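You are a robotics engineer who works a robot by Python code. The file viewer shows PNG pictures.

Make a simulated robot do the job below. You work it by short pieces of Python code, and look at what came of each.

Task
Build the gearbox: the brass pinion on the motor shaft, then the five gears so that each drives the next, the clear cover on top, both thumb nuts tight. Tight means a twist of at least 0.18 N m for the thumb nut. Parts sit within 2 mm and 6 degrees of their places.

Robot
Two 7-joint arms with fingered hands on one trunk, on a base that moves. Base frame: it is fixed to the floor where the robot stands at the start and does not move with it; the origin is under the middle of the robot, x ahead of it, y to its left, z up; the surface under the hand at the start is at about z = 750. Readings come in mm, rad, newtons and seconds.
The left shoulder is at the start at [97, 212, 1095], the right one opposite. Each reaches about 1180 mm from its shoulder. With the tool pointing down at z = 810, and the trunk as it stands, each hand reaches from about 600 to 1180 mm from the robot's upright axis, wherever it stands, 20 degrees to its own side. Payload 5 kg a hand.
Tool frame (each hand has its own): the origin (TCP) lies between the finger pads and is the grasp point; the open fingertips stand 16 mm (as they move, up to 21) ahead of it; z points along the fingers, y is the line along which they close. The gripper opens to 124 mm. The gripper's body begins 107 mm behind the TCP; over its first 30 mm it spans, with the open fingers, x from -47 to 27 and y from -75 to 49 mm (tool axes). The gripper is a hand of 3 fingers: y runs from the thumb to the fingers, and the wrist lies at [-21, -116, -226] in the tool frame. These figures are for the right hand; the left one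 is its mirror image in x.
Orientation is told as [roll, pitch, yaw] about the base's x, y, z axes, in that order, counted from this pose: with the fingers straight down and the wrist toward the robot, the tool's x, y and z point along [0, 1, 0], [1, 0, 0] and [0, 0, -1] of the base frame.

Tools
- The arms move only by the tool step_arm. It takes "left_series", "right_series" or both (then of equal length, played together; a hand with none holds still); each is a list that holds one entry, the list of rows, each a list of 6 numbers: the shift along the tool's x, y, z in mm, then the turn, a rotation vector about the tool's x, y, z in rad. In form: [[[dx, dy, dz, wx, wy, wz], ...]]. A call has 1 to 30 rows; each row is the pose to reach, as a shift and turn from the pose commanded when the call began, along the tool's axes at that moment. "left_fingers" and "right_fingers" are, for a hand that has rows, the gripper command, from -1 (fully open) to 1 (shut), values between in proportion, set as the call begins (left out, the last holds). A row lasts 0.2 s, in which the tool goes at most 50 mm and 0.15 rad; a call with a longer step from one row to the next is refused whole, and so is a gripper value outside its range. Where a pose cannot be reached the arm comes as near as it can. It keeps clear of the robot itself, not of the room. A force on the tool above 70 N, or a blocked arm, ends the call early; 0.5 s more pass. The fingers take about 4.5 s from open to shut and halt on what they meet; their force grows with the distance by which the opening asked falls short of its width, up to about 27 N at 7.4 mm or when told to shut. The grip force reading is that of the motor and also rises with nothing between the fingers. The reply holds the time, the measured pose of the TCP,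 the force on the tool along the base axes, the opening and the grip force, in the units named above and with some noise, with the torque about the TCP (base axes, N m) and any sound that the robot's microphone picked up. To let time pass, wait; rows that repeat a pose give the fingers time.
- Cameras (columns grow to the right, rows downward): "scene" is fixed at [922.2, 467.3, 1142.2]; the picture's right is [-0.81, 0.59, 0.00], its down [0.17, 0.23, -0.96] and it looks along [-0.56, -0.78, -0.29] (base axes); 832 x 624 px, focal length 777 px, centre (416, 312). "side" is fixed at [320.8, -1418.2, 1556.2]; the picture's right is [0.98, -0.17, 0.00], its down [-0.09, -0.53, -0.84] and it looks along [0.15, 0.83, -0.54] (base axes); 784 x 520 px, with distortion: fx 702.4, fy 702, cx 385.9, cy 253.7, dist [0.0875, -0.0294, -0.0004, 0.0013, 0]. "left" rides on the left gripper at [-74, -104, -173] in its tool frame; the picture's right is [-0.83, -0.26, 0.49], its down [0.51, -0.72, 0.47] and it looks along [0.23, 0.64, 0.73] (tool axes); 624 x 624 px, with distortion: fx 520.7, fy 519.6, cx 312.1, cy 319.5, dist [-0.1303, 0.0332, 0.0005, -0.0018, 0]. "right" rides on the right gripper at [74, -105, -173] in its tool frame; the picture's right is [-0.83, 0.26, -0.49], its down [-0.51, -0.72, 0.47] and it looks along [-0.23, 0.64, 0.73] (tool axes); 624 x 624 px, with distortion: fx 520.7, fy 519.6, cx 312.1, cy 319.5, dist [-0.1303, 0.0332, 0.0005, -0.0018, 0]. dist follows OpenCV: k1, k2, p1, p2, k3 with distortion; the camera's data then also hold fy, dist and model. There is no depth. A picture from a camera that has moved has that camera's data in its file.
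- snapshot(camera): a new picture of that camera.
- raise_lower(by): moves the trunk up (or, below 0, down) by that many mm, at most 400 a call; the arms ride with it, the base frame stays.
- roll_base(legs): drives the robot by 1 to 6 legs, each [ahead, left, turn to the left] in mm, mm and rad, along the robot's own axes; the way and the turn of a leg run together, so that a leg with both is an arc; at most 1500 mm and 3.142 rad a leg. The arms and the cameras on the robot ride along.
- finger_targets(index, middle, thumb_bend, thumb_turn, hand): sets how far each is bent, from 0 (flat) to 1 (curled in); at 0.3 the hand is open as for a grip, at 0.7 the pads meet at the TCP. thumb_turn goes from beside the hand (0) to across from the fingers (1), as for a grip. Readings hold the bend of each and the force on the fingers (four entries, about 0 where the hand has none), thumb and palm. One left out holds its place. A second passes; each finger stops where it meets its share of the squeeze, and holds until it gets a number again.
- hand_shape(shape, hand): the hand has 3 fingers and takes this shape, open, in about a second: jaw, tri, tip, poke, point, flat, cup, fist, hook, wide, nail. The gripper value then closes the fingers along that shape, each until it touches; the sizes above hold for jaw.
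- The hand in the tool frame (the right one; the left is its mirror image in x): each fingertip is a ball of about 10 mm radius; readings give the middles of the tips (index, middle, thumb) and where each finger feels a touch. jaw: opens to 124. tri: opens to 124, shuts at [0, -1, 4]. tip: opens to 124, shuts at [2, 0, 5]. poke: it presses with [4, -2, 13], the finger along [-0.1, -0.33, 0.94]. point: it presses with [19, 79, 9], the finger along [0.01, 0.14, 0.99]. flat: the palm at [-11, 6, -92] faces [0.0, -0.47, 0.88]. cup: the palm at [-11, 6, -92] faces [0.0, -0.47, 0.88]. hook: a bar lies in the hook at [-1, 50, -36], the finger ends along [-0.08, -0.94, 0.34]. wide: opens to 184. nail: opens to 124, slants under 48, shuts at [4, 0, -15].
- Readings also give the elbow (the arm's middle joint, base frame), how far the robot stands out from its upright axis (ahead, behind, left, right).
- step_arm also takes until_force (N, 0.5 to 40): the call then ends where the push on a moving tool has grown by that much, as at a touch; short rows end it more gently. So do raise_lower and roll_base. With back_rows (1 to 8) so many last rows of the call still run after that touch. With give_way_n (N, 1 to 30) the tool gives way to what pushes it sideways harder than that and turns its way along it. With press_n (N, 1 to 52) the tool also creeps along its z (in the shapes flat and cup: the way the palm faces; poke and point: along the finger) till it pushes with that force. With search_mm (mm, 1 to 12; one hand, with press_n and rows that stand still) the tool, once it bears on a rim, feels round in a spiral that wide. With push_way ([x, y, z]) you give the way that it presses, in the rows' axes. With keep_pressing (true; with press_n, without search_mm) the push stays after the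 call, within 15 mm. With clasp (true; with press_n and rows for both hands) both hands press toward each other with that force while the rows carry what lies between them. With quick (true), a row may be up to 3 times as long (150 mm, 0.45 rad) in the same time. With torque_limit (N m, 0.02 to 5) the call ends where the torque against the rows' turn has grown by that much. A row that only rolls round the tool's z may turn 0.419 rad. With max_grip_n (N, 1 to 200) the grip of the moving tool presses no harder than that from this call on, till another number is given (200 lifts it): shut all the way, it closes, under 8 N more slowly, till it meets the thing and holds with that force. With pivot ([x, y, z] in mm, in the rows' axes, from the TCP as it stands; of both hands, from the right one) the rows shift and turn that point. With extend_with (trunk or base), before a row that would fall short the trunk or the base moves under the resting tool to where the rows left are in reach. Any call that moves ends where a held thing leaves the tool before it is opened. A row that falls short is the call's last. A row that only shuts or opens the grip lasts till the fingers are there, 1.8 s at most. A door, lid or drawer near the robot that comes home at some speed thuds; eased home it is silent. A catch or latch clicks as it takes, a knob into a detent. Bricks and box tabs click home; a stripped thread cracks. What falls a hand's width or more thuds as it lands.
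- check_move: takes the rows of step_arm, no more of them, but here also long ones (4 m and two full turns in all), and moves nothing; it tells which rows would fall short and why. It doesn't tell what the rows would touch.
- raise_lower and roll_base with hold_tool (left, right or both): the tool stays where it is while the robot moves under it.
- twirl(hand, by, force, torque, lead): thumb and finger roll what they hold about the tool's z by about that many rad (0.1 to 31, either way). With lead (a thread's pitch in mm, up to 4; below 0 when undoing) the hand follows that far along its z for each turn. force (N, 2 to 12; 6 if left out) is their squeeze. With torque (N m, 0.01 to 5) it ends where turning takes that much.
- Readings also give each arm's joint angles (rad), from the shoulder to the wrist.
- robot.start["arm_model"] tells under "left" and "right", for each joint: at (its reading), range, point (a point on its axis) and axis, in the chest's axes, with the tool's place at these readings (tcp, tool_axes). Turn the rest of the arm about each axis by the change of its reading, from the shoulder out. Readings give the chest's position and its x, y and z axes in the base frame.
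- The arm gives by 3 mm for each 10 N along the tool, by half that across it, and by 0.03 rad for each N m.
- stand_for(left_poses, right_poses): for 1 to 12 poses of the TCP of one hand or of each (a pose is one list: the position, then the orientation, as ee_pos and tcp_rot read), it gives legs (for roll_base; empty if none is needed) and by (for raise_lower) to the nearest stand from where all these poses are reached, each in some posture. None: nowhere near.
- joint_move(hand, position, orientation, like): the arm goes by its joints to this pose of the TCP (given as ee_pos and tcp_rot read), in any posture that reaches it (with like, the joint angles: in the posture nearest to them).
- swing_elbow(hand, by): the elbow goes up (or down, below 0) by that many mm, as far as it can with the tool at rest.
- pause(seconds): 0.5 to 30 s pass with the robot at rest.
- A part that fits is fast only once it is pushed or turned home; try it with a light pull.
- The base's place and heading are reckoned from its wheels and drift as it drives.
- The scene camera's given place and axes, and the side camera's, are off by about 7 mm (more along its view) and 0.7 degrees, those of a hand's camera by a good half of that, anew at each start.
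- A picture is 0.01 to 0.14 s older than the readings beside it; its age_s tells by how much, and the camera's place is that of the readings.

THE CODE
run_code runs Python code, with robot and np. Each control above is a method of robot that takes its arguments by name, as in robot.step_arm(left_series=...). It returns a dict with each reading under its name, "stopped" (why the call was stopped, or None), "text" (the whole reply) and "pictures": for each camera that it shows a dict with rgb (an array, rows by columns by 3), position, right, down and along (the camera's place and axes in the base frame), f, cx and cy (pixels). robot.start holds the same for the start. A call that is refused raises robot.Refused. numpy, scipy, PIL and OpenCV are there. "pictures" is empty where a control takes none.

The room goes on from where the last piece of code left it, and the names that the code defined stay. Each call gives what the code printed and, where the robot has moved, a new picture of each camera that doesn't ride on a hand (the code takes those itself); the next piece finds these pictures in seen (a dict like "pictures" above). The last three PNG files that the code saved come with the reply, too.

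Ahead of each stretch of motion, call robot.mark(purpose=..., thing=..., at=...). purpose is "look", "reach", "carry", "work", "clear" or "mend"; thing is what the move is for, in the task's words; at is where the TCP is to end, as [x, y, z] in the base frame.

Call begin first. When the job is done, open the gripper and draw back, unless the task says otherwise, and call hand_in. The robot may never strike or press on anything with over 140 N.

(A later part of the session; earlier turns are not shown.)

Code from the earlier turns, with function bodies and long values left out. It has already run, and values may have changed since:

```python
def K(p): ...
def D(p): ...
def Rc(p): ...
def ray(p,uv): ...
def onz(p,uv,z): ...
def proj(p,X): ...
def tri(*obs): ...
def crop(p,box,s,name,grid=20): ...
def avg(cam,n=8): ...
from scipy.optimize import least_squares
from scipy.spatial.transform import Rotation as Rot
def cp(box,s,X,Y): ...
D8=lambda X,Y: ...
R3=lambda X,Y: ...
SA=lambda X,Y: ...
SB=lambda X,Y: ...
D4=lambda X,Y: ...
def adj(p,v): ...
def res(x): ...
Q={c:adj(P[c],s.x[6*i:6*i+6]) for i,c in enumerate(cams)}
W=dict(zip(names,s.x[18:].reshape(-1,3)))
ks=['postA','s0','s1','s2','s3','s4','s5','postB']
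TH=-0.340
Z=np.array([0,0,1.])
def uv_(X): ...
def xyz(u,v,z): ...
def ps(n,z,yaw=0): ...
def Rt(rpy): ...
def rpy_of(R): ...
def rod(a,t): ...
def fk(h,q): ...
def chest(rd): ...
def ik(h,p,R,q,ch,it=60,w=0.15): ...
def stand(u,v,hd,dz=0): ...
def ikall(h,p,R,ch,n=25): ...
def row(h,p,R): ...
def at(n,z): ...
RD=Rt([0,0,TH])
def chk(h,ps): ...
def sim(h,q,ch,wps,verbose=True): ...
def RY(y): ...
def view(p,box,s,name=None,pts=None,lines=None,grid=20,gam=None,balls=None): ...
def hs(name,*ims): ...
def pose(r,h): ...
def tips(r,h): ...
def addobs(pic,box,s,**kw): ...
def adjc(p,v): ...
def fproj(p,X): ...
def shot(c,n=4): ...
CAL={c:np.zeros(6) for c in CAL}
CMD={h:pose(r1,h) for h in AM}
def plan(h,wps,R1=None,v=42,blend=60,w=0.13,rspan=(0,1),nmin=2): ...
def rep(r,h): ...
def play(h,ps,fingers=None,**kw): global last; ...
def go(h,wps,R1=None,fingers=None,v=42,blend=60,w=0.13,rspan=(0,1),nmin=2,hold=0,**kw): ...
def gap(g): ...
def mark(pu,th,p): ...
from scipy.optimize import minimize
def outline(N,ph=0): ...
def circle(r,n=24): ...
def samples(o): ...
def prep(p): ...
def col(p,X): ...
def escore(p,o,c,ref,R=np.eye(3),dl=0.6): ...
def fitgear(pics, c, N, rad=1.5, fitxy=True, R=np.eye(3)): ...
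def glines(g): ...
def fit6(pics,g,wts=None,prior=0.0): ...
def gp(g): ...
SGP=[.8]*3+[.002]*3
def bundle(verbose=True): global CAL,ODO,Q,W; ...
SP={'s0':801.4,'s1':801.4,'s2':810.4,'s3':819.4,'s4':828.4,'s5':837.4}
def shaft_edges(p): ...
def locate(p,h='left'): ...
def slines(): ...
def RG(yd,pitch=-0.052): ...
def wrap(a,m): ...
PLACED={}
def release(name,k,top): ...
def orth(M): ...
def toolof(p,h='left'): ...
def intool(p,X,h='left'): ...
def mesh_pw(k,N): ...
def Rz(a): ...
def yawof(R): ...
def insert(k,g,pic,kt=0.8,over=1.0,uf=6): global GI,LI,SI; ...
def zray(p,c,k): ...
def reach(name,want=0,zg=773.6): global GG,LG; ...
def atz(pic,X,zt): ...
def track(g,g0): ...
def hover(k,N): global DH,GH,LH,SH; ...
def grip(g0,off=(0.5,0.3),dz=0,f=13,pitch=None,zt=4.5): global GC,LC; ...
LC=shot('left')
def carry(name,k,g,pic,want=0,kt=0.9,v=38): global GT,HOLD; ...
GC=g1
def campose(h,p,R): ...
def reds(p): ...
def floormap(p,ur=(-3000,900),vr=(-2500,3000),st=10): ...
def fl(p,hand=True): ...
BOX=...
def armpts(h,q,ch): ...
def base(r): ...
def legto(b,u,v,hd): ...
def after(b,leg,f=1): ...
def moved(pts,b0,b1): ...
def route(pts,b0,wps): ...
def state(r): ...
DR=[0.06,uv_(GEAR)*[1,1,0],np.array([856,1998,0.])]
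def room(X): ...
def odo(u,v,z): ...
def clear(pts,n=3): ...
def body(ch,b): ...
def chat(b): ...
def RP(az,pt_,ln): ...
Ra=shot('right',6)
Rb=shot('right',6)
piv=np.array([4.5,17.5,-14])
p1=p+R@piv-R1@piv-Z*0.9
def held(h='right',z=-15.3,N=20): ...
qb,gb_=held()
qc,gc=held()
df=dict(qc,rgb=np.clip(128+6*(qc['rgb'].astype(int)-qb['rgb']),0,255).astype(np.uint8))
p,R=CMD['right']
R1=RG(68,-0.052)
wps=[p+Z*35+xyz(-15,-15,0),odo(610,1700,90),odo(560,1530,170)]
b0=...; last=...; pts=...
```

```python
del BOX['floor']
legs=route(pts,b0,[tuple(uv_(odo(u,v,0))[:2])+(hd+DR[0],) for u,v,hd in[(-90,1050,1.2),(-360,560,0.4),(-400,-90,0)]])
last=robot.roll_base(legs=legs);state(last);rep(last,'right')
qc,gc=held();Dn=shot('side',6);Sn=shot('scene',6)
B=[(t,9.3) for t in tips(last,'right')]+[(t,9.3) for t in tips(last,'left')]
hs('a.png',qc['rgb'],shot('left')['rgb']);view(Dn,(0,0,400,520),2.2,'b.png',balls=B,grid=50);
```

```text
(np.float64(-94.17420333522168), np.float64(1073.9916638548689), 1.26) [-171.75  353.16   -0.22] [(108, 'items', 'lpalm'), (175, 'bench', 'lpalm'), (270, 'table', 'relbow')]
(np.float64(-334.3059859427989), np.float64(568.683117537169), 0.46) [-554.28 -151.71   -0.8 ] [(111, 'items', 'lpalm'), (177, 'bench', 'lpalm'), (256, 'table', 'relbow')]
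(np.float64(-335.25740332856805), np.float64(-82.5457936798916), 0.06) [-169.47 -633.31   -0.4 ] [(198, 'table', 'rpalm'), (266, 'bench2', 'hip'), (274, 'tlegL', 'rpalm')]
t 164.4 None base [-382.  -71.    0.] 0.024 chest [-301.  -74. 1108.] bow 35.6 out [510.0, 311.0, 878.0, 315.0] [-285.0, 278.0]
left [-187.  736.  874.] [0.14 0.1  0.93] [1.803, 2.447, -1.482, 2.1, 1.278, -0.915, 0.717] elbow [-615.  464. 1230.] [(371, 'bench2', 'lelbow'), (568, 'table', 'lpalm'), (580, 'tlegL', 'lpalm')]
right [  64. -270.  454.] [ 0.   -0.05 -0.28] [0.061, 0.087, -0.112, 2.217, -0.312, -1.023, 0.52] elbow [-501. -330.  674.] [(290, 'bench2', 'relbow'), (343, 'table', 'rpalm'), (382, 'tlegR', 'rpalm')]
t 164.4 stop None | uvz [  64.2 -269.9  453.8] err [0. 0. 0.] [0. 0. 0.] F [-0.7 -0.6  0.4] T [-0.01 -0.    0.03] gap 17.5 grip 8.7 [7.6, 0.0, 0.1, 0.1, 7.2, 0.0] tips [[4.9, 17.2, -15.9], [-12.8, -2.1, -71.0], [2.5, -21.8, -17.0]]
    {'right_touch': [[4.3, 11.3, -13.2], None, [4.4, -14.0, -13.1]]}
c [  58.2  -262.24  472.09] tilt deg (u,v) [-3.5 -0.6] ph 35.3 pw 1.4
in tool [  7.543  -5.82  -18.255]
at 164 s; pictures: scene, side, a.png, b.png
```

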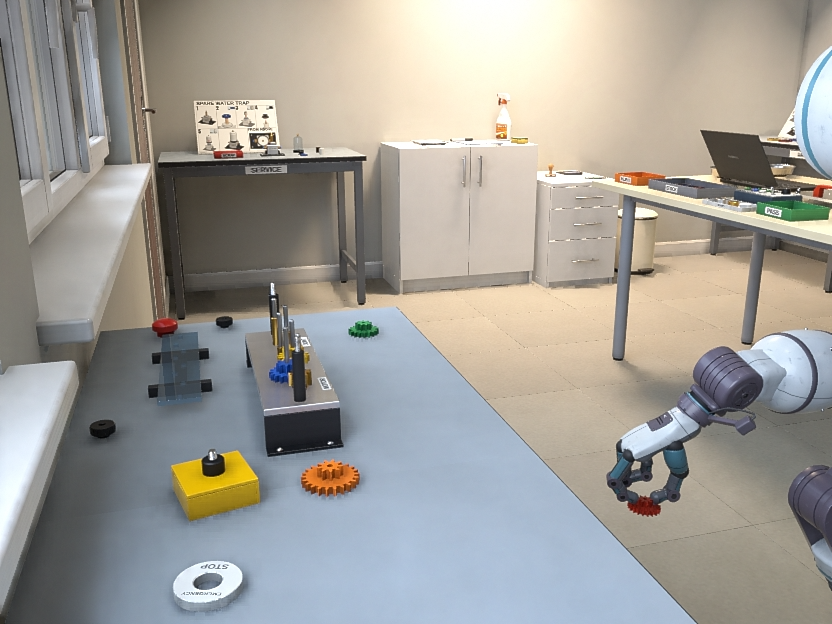

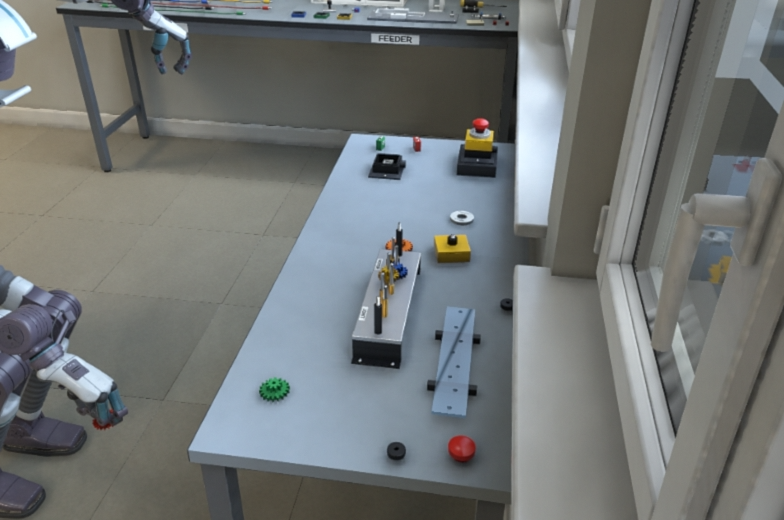

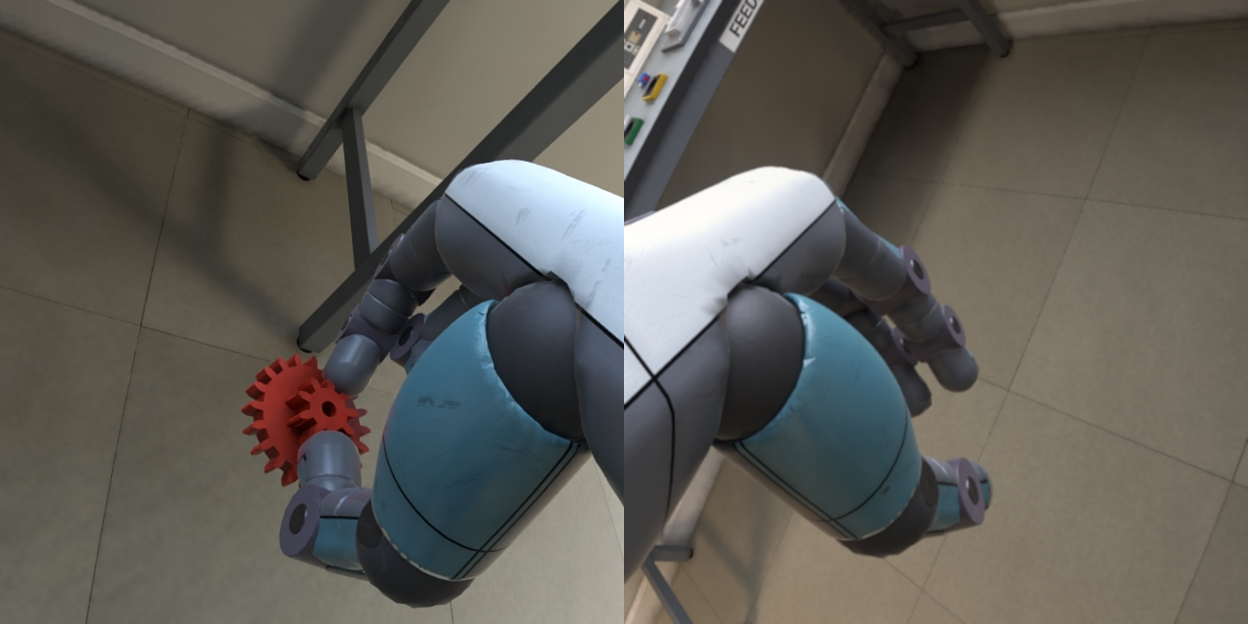

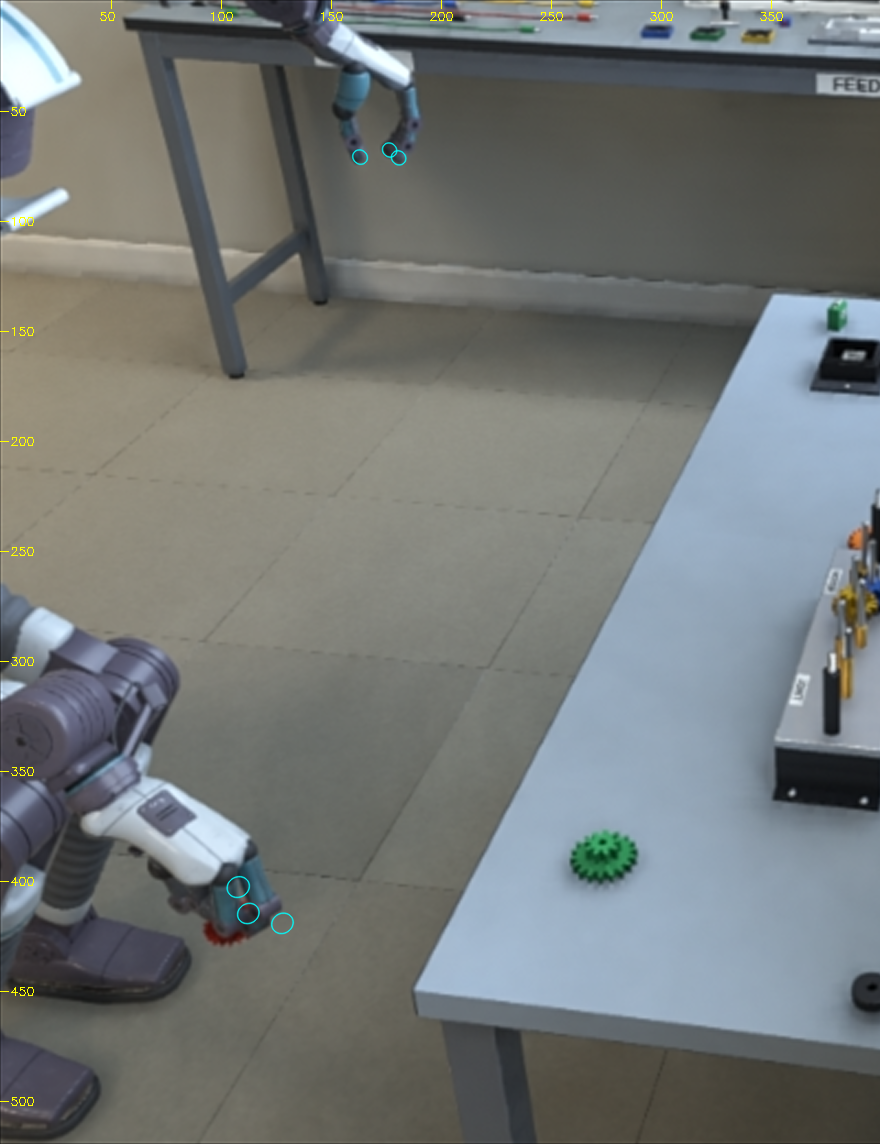

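```python
Xw,e=tri((Sn,(644,506.5)),(Dn,(104,422)));Xo=gc['c']-Z*16;print(uv_(Xw),uv_(Xo),e)
tl=tips(last,'left')[2]
def f(x): M=Rz(x[0]);return np.r_[(M@Xo+[x[1],x[2],0]-Xw)[:2]/2,proj(Dn,M@tl+[x[1],x[2],0])-[162.5,69.5]]
x=least_squares(f,[0,0,0]).x;print(x,f(x))
OD=[x[0],np.array([x[1],x[2],0])]
def o2w(X): return Rz(OD[0])@np.array(X,float)+OD[1]
def w2o(X): return Rz(-OD[0])@(np.array(X,float)-OD[1])
def pose(r,h): return o2w(r[h+'_ee_pos']),Rz(OD[0])@Rt(r[h+'_tcp_rot'])
def chest(rd): return o2w(rd['chest position']),Rz(OD[0])@np.array(rd['chest axes']).T
def base(r): b=r['robot x, y, heading'];return np.r_[o2w([b[0],b[1],0])[:2],b[2]+OD[0]]
def mark(pu,th,p): robot.mark(purpose=pu,thing=th,at=[float(x) for x in w2o(p)])
def shot(c,n=4):
    p=avg(c,n)
    if c in('left','right'):
        p['position']=o2w(p['position'])
        for k in('right','down','along'): p[k]=Rz(OD[0])@p[k]
    q=adjc(p,CAL[c]); q['raw']=p; return q
def room(X): return uv_(X)
state(last)
WR=[('s3',at('s3',900),RD),('green',at('green',755),RD),('s4',at('s4',900),RD),('or',at('orange',755),RD),('cov',at('cover',770),RD),('up',at('cover',900),RD),('t90',at('mid',910),RY(1.57)),('t180',at('mid',900),RY(3.14)),('dn',at('mid',865),RY(3.14))]
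for st in[(-200,-110,0),(-160,-110,0),(-200,-110,.3),(-160,-110,.3),(-160,-30,.3),(-120,-110,.3),(-160,-190,.3)]:
    ch=stand(st[0],st[1],TH+st[2]);q=ik('right',at('s3',900),RD,[1.81,0.65,-1.15,1.98,0.75,-1.6,1.14],ch)[0]
    print(st,sim('right',q,ch,WR,False))
```

```text
[  22.953 -265.891  449.975] [  58.199 -262.235  456.088] [0.2, 0.2]
[ -0.032 -25.924   7.495] [0.02  0.181 0.009 0.849]
t 164.4 None base [-411.  -61.    0.] -0.008 chest [-330.  -66. 1108.] bow 35.6 out [510.0, 311.0, 878.0, 315.0] [-285.0, 278.0]
left [-190.  740.  874.] [0.14 0.1  0.9 ] [1.803, 2.447, -1.482, 2.1, 1.278, -0.915, 0.717] elbow [-615.  464. 1230.] [(385, 'bench2', 'lelbow'), (562, 'table', 'lpalm'), (575, 'tlegL', 'lpalm')]
right [  29. -273.  454.] [ 0.   -0.05 -0.31] [0.061, 0.087, -0.112, 2.217, -0.312, -1.023, 0.52] elbow [-501. -330.  674.] [(303, 'table', 'rpalm'), (332, 'bench2', 'relbow'), (359, 'tlegR', 'rpalm')]
(-200, -110, 0) s3:0.56 green:0.32 s4:0.55 or:0.56 cov:0.88 up:0.72 t90:0.58 t180:X dn:0.01
(-160, -110, 0) s3:0.53 green:0.23 s4:0.51 or:0.52 cov:0.86 up:0.69 t90:0.62 t180:0.00 dn:0.04
(-200, -110, 0.3) s3:0.51 green:0.22 s4:0.47 or:0.48 cov:0.90 up:0.72 t90:0.64 t180:X dn:0.04
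(-160, -110, 0.3) s3:0.41 green:0.13 s4:0.37 or:0.44 cov:0.78 up:0.70 t90:0.68 t180:0.01 dn:0.06
(-160, -30, 0.3) s3:0.40 green:0.23 s4:0.37 or:0.45 cov:0.81 up:0.76 t90:0.64 t180:X dn:0.04
(-120, -110, 0.3) s3:0.31 green:0.05 s4:0.27 or:0.39 cov:0.66 up:0.64 t90:0.65 t180:0.03 dn:0.09
(-160, -190, 0.3) s3:0.45 green:0.07 s4:0.40 or:0.44 cov:0.77 up:0.64 t90:0.71 t180:0.03 dn:0.09
at 164 s; pictures: none, as the robot has not moved
```

```python
R1=RG(0,-0.052);wps=[xyz(240,-290,720),xyz(265,-290,930)]
r=chk('right',[(wps[0],R1),(wps[1],R1),(xyz(621-240,-147,880),R1),(xyz(621-240,-147,822),R1)])
if 'every row' in r['text']:
    mark('carry','red gear',at('s3',822))
    go('right',wps,R1,blend=150)
    last=robot.roll_base(legs=[legto(base(last),-175,-110,0.03)]);state(last)
    qc,gc=held();Dn=shot('side',6);Sn=shot('scene',6);rA=last
    B=[(t,9.3) for t in tips(last,'right')]
    view(qc,(0,0,624,624),1.8,'a.png',pts=[W[k] for k in ks],grid=50)
    a=proj(Sn,gc['c']).astype(int);b=proj(Dn,gc['c']).astype(int)
    hs('b.png',view(Sn,(a[0]-50,a[1]-50,a[0]+50,a[1]+40),7,balls=B,pts=[gc['c']]),view(Dn,(b[0]-50,b[1]-50,b[0]+50,b[1]+40),7,balls=B,pts=[gc['c']]))
```

```text
right every row is in reach
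right fingertips at the last pose, as now bent (base frame): [[361.0, -261.0, 837.0], [335.0, -271.0, 892.0], [324.0, -251.0, 837.0]]
t 168.1 stop None | uvz [ 261.6 -287.7  930.7] err [-3.4  2.3  0.7] [-0.003 -0.001  0.002] F [ 0.9 -1.   0.5] T [ 0.02 -0.    0.02] gap 17.4 grip 9.3 [7.6, 0.0, 0.0, 0.0, 7.2, 0.1] tips [[4.9, 17.2, -15.9], [-12.8, -2.1, -71.0], [2.5, -21.8, -17.0]]
    {'right_touch': [[4.1, 11.5, -13.0], None, [3.8, -13.7, -13.0]], "right joints allow a turn about the tool's z of": [1.745, -4.014]}
t 170.2 None base [-172. -111.    0.] 0.046 chest [ -92. -108. 1107.] bow 35.7 out [744.0, 309.0, 879.0, 547.0] [-285.0, 279.0]
left [  4. 706. 872.] [0.14 0.11 0.95] [1.803, 2.447, -1.48, 2.098, 1.279, -0.915, 0.716] elbow [-405.  412. 1229.] [(387, 'table', 'lpalm'), (400, 'tlegL', 'lpalm'), (549, 'bench2', 'lelbow')]
right [ 511. -299.  930.] [-0.   -0.05  0.06] [1.309, 0.562, -0.272, 2.271, 0.604, -2.009, 0.6] elbow [ 275. -543.  800.] [(75, 'table', 'relbow'), (84, 'tlegR', 'relbow'), (130, 'gearbox', 'rpalm')]
c [ 501.9  -290.75  948.87] tilt deg (u,v) [-3.  -1.4] ph 14.2 pw 2.6
in tool [  7.698  -6.037 -18.581]
at 170 s; pictures: scene, side, a.png, b.png
```

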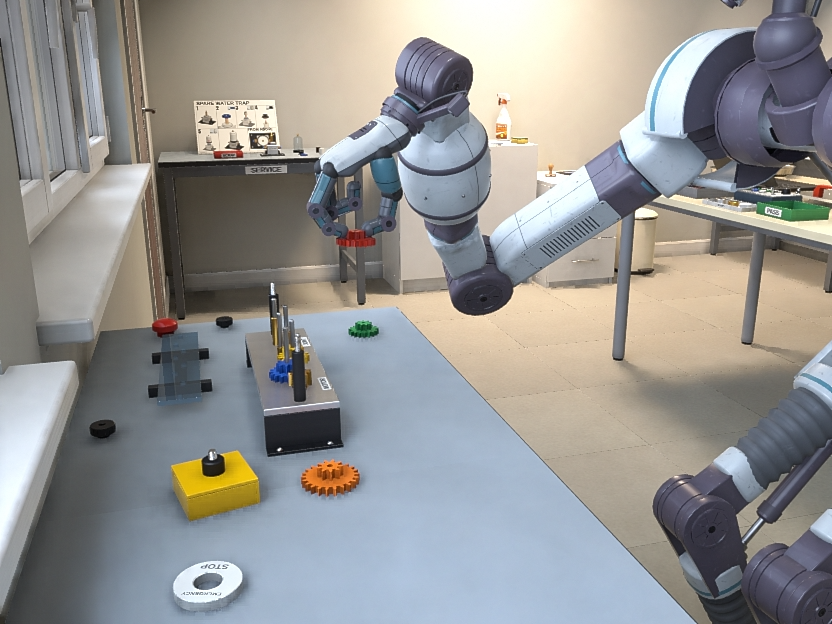

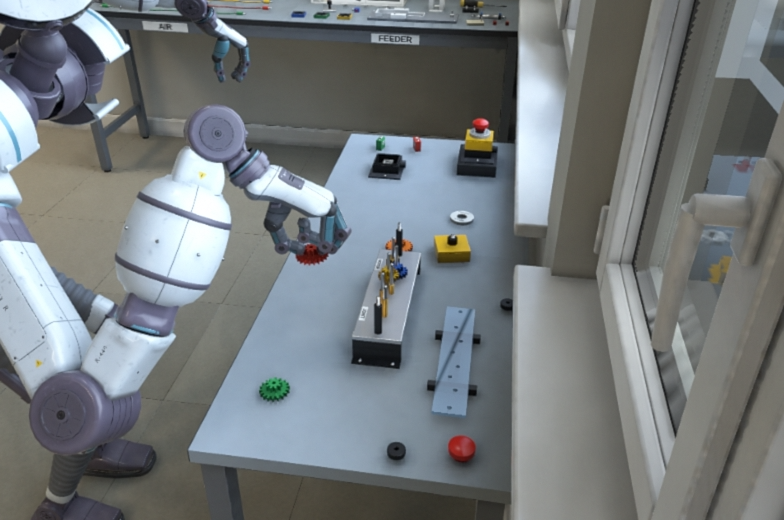

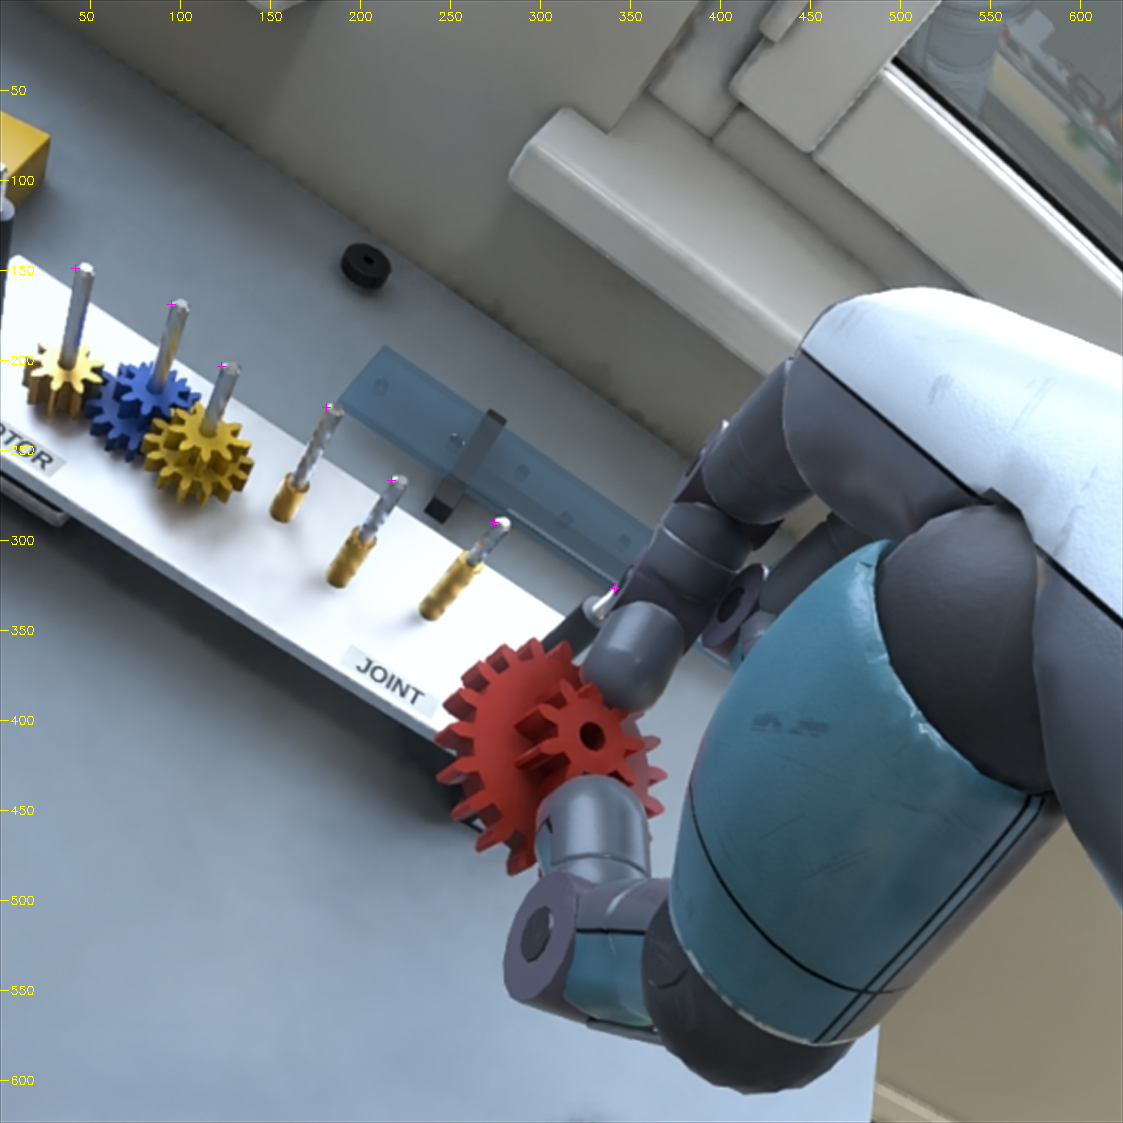

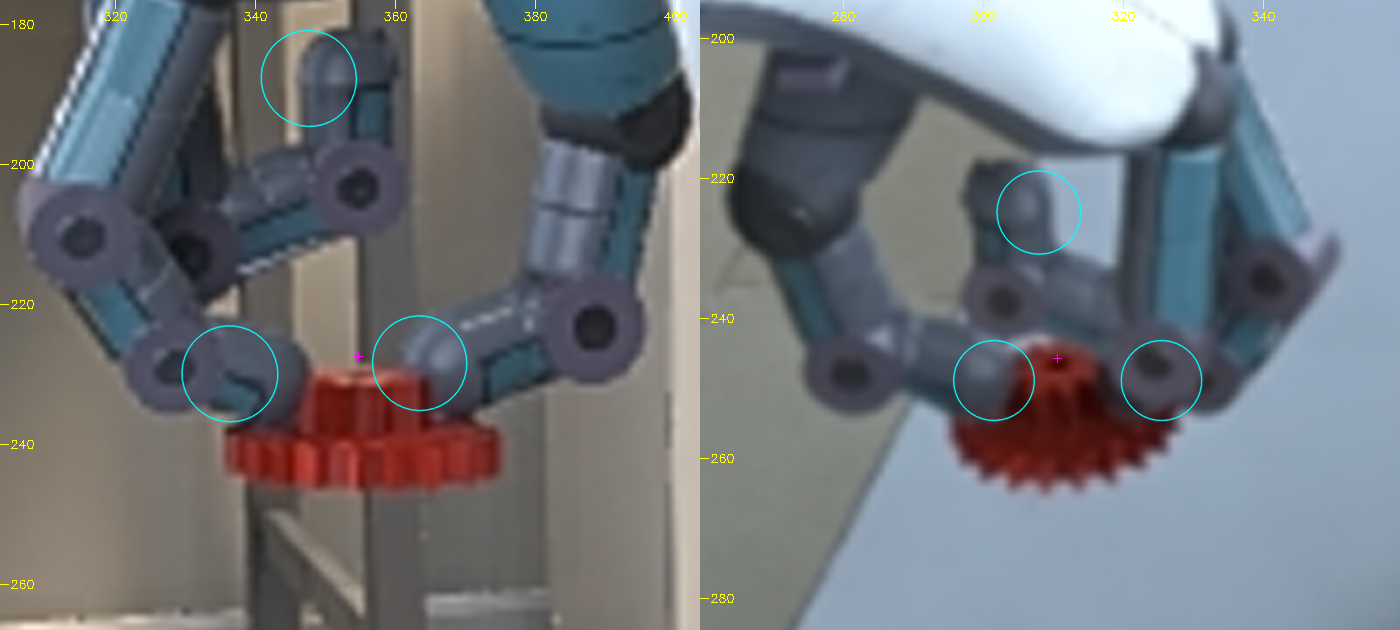

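```python
RA=qc
last=robot.swing_elbow(hand='right',by=260);state(last)
view(RA,(20,125,300,350),4.5,'a.png');view(RA,(280,330,390,490),5,'b.png',balls=B);
```

```text
t 172.8 None base [-172. -111.    0.] 0.046 chest [ -92. -108. 1109.] bow 35.6 out [743.0, 310.0, 879.0, 706.0] [-285.0, 279.0]
left [  4. 704. 873.] [0.14 0.1  0.95] [1.803, 2.447, -1.482, 2.098, 1.278, -0.913, 0.717] elbow [-405.  412. 1231.] [(388, 'table', 'lpalm'), (401, 'tlegL', 'lpalm'), (549, 'bench2', 'lelbow')]
right [ 510. -298.  931.] [-0.   -0.05  0.06] [1.997, 1.096, -1.211, 2.271, 0.988, -1.468, 1.119] elbow [ 248. -709. 1063.] [(132, 'gearbox', 'rpalm'), (251, 'table', 'rpalm'), (281, 'tlegR', 'rfore')]
at 173 s; pictures: scene, side, a.png, b.png
```

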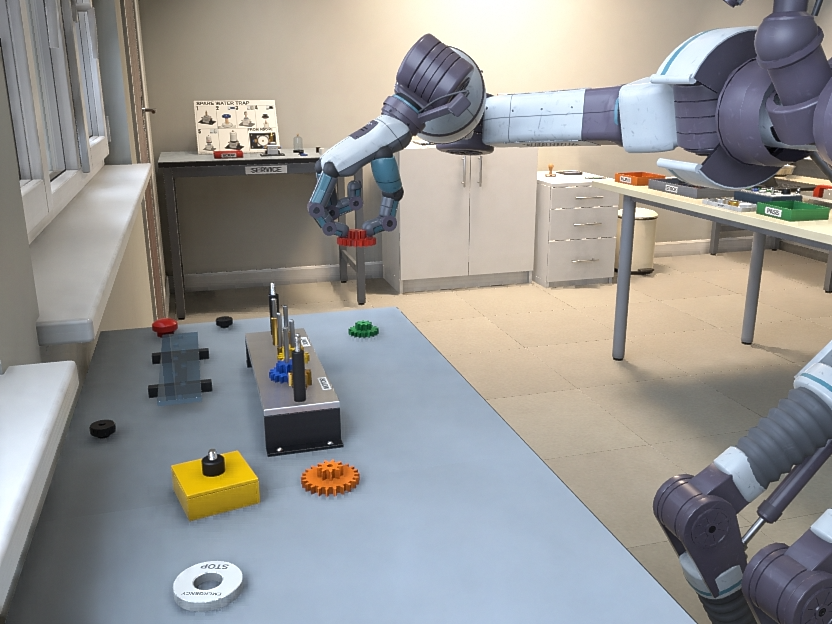

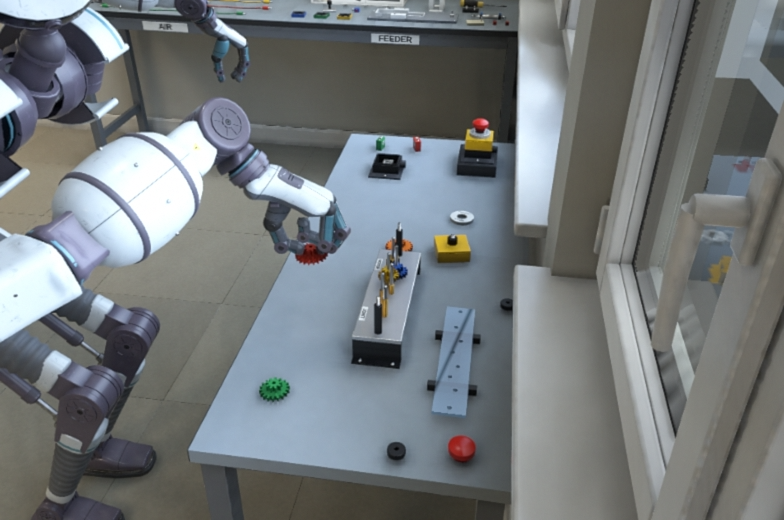

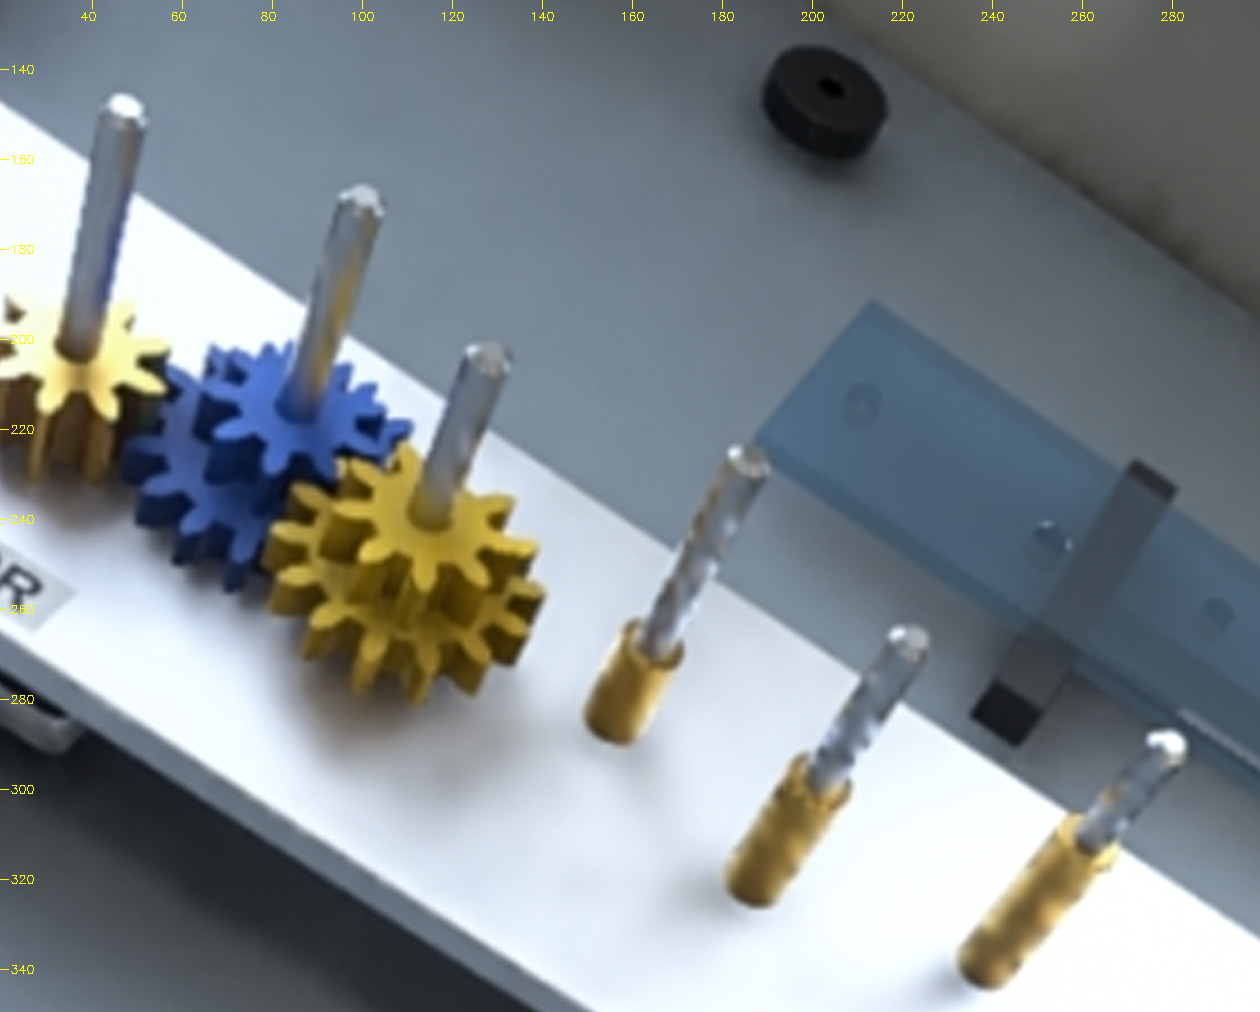

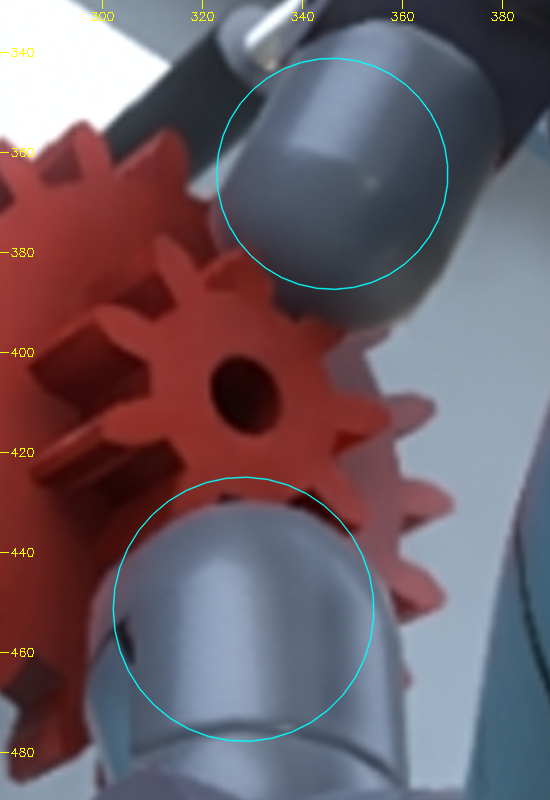

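```python
c45=lambda X,Y:cp((20,125),4.5,X+.5,Y+.5)
OBS2=[(RA['raw'],[(W[k],c45(*uv)) for k,uv in dict(s0=(124,105),s1=(361,196),s2=(490,353),s3=(747,458),s4=(908,637),s5=(1167,741),nut1=(830,87),cov_fA=(872,299)).items()])]
tA=tips(rA,'right');ft=np.array([[5.4,17.3,-15.3],[-12.8,-2.1,-71],[3,-22,-16.4]]);pA,RA_=pose(rA,'right');tA=pA+ft@RA_.T
FIX=[(Q['scene'],tA[0],cp((304,177),7,260,376)),(Q['scene'],tA[2],cp((304,177),7,450,366)),(Q['scene'],tA[1],cp((304,177),7,349,80)),(Q['side'],tA[2],cp((260,195),7,277,380))]
TIPC=[(ft[0],(347,371.5)),(ft[2],(330.5,457)),(np.array([3.7,25.7,-15]),(353,356)),(np.array([2.8,-27.5,-16.3]),(325,473)),(np.array([8.3,71.2,3.8]),(346,297.5)),(np.array([-15.2,71.7,4.5]),(384,323))]
hole=tri((Q['scene'],cp((304,177),7,363,376)),(Q['side'],cp((260,195),7,355,362)));print(uv_(hole[0]),hole[1])
OBS2[0][1].append((hole[0],(328.5,408.5)))
def recal(cal0):
    c0=W['mid']*[1,1,0]
    def tf(x,X): return Rz(x[0])@(X-c0)+c0+[x[1],x[2],0]
    def cam(x,i):
        p=dict(OBS2[i][0]);p['position']=tf(x,p['position'])
        for k in('right','down','along'): p[k]=Rz(x[0])@p[k]
        q=adjc(p,x[3:9]);v=x[9+6*i:15+6*i];tcp=q['position']+210*q['along']+43*q['down']
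        return adj(q,np.r_[v[:3]+np.cross(v[3:],q['position']-tcp),v[3:]])
    def res(x):
        r=[((fproj(cam(x,i),[a for a,b in o])-[b for a,b in o])/0.8).ravel() for i,(p,o) in enumerate(OBS2)]
        r+=[(fproj(c,tf(x,X))[0]-uv)/1.0 for c,X,uv in FIX]
        ct=adjc(campose('right',np.zeros(3),np.eye(3)),x[3:9]);r+=[(fproj(ct,X)[0]-uv)/2.5 for X,uv in TIPC]
        return np.concatenate(r+[(x[3:9]-cal0)/([2.5]*3+[.004]*3),x[9:]/np.tile(SGP,len(OBS2))])
    s=least_squares(res,np.r_[0,0,0,CAL['right'],np.zeros(6*len(OBS2))],loss='soft_l1',f_scale=2,x_scale='jac');print(s.x,s.fun.round(1))
    return s.x,c0,[cam(s.x,i) for i in range(len(OBS2))]
CALR0=CAL['right'].copy();x,c0,cs=recal(CALR0)
OD=[OD[0]+x[0],Rz(x[0])@(OD[1]-c0)+c0+[x[1],x[2],0]];CAL['right']=x[3:9];print(OD)
state(last)
def locate(p,h='right'):
    X,Nn=shaft_edges(p);uv=fproj(p,X);ux=uv[:,0] if h=='left' else 624-uv[:,0]
    ok=(uv.min(1)>4)&(uv.max(1)<619)&((ux>386)|(uv[:,1]<160)|((ux>215)&(uv[:,1]<ux-30)));X,Nn=X[ok],Nn[ok]
    def sc(t): return np.minimum(np.linalg.norm(col(p,X-t-.4*Nn)-col(p,X-t+.4*Nn),axis=1),150).sum()-40*t@t
    g=np.arange(-2.5,2.6,.5);t=max((a*p['right']+b*p['down'] for a in g for b in g),key=sc)
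    t=minimize(lambda t:-sc(t),t,method='Nelder-Mead',options=dict(initial_simplex=t+np.vstack([np.zeros(3),0.4*np.eye(3)]),xatol=0.02)).x
    q=dict(p);q['position']=p['position']+t;q['t']=t;print('locate',ok.sum(),uv_(t).round(2));return q
RB=locate(shot('right',6));gy=fitgear([RB],at('s2',829.4),14);gp(gy);print(zray(RB,gy['c'],'s2'));gp(PLACED['s2'])
t,Rr=toolof(RB,'right');g=fitgear([RB],t+Rr@[7,-2,-16],20,rad=3);gr=fit6([RB,shot('scene',6),shot('side',6)],g,wts=[1,.6,.4],prior=30);gp(gr);print(intool(RB,gr['c'],'right'),uv_(t))
view(RB,(60,170,390,500),3,'a.png',lines=glines(gy)+glines(gr)+slines());
```

```text
[ 500.96  -288.029  945.72 ] [0.6, 0.6]
[-0.004 -4.016  2.725 -1.807  0.238  4.335 -0.004 -0.004 -0.003  0.693
 -0.323 -0.101 -0.    -0.     0.   ] [-0.2  0.6  0.5  0.5 -0.3 -0.3  1.2 -0.9  1.6  0.1  0.4  0.1 -0.2 -1.
 -2.4  0.9 -1.  -0.2 -0.4  0.2 -0.2  0.1 -1.8 -0.2 -0.4 -0.6 -0.  -0.5
 -0.7  1.3  0.6  0.1  0.   0.7 -0.1 -0.6 -0.2 -1.  -0.5 -0.4  1.   0.8
  0.2 -0.3  0.9 -0.4 -0.1 -0.2 -0.   0. ]
[np.float64(-0.036181952593125156), array([-28.268,  12.557,   0.   ])]
t 172.8 None base [-177. -106.    0.] 0.042 chest [ -96. -103. 1109.] bow 35.6 out [743.0, 310.0, 879.0, 706.0] [-285.0, 279.0]
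left [  3. 708. 873.] [0.14 0.11 0.95] [1.803, 2.447, -1.482, 2.098, 1.278, -0.913, 0.717] elbow [-405.  412. 1231.] [(390, 'table', 'lpalm'), (402, 'tlegL', 'lpalm'), (547, 'bench2', 'lelbow')]
right [ 505. -296.  931.] [-0.   -0.05  0.05] [1.997, 1.096, -1.211, 2.271, 0.988, -1.468, 1.119] elbow [ 248. -709. 1063.] [(133, 'gearbox', 'rpalm'), (251, 'table', 'rpalm'), (282, 'tlegR', 'rfore')]
locate 352 [ 1.22 -0.5  -0.2 ]
c [ 610.17 -161.47  829.4 ] tilt deg (u,v) [0. 0.] ph 8.0 pw 13.4
(np.float64(829.2), np.float64(0.2))
c [ 610.7  -161.96  829.4 ] tilt deg (u,v) [0. 0.] ph 7.7 pw 15.1
c [ 498.75 -287.36  948.16] tilt deg (u,v) [-3.  -1.4] ph 13.9 pw 2.5
[  9.055  -3.728 -17.236] [ 503.82  -296.235  931.18 ]
at 173 s; pictures: a.png
```

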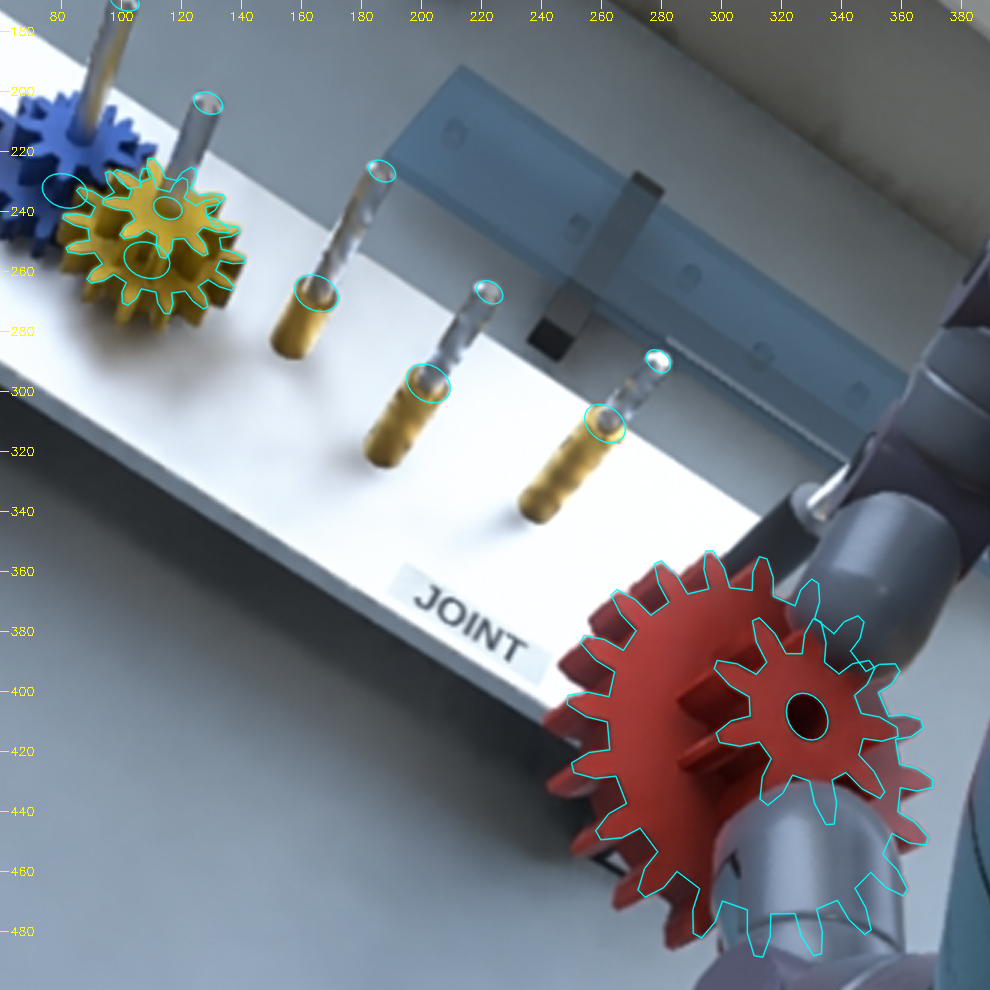

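```python
PLACED['s2']=gy;HND='right'
def carry(name,k,g,pic,want=0,kt=0.6,v=38,lift=True):
    global HOLD,LC,GC
    h=HND;LC,GC=pic,g
    p,R=CMD[h];N=g['N'];d=intool(pic,g['c'],h);M=Rot.from_rotvec(kt*np.cross(g['R'][:,2],Z)).as_matrix()
    da=mesh_pw(k,N)-g['pw'];da=wrap(da+yawof(R)-np.radians(want),2*np.pi/N)-yawof(R)+np.radians(want)
    R1=Rz(da)@M@R;t=at(k,889.5)-R1@d;print('yaw',np.degrees(yawof(R1)));HOLD=d
    mark('carry',name,t-Z*(870.5-SP[k]))
    r=go(h,([np.r_[p[:2],905]] if lift else [])+[np.r_[t[:2],905],t],R1,blend=65,rspan=(0.15,0.8),hold=1,v=v);return not r['stopped']
def hover(k,N):
    global LH,SH,DH,GH
    h=HND;LH=locate(shot(h,6),h);SH=shot('scene',6);DH=shot('side',6);t,R=toolof(LH,h)
    g=fitgear([LH],t+R@HOLD,N,rad=3);gp(g);g1=fit6([LH],g,prior=100);gp(g1);GH=fit6([LH,SH,DH],g1,wts=[1,.8,.5],prior=20);gp(GH)
    print('shaft',uv_(W[k]),'want pw',np.degrees(mesh_pw(k,N)-TH)%(360/N),'in tool',intool(LH,GH['c'],h),HOLD,'bottom',uv_(GH['c']-19*GH['R'][:,2]))
    ln=glines(GH);lb=[outline(N,GH['pw'])@GH['R'].T+GH['c']-19*GH['R'][:,2]]
    a=proj(SH,GH['c']-9*Z).astype(int)
    hs('a.png',view(LH,(190,330,390,510),4,lines=ln+lb+slines()),np.vstack([view(SH,(a[0]-32,a[1]-18,a[0]+32,a[1]+22),9,grid=10),view(SH,(a[0]-32,a[1]-18,a[0]+32,a[1]+22),9,grid=10,lines=ln+lb,pts=[W[k]])]))
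if carry('red gear','s3',gr,RB,want=10,lift=False): hover('s3',20)
```

```text
yaw 9.650001863188097
t 174.9 stop None | uvz [ 626.4 -204.2  871.9] err [-0.7  0.2 -0.6] [ 0.005 -0.001 -0.001] F [ 0.  -0.4  0.7] T [-0.03  0.01 -0.01] gap 17.3 grip 8.9 [6.8, 0.1, 0.0, 0.0, 6.7, 0.0] tips [[4.9, 17.2, -15.9], [-12.8, -2.1, -71.0], [2.3, -22.9, -16.1]]
    {'right_touch': [[4.1, 9.9, -11.3], None, [1.7, -14.2, -13.2]], "right joints allow a turn about the tool's z of": [2.094, -3.665]}
locate 184 [ 0.34  1.55 -1.5 ]
c [ 619.74 -195.51  889.65] tilt deg (u,v) [0. 0.] ph 23.7 pw 10.8
c [ 619.72 -195.56  889.88] tilt deg (u,v) [-3.1 -1.2] ph 25.2 pw 12.3
c [ 620.11 -195.73  889.34] tilt deg (u,v) [-3.1 -1.1] ph 25.2 pw 12.3
shaft [ 621.547 -195.907  864.102] want pw 9.069877044404329 in tool [  8.318  -4.584 -16.933] [  9.055  -3.728 -17.236] bottom [ 621.134 -195.365  870.374]
at 175 s; pictures: scene, side, a.png
```

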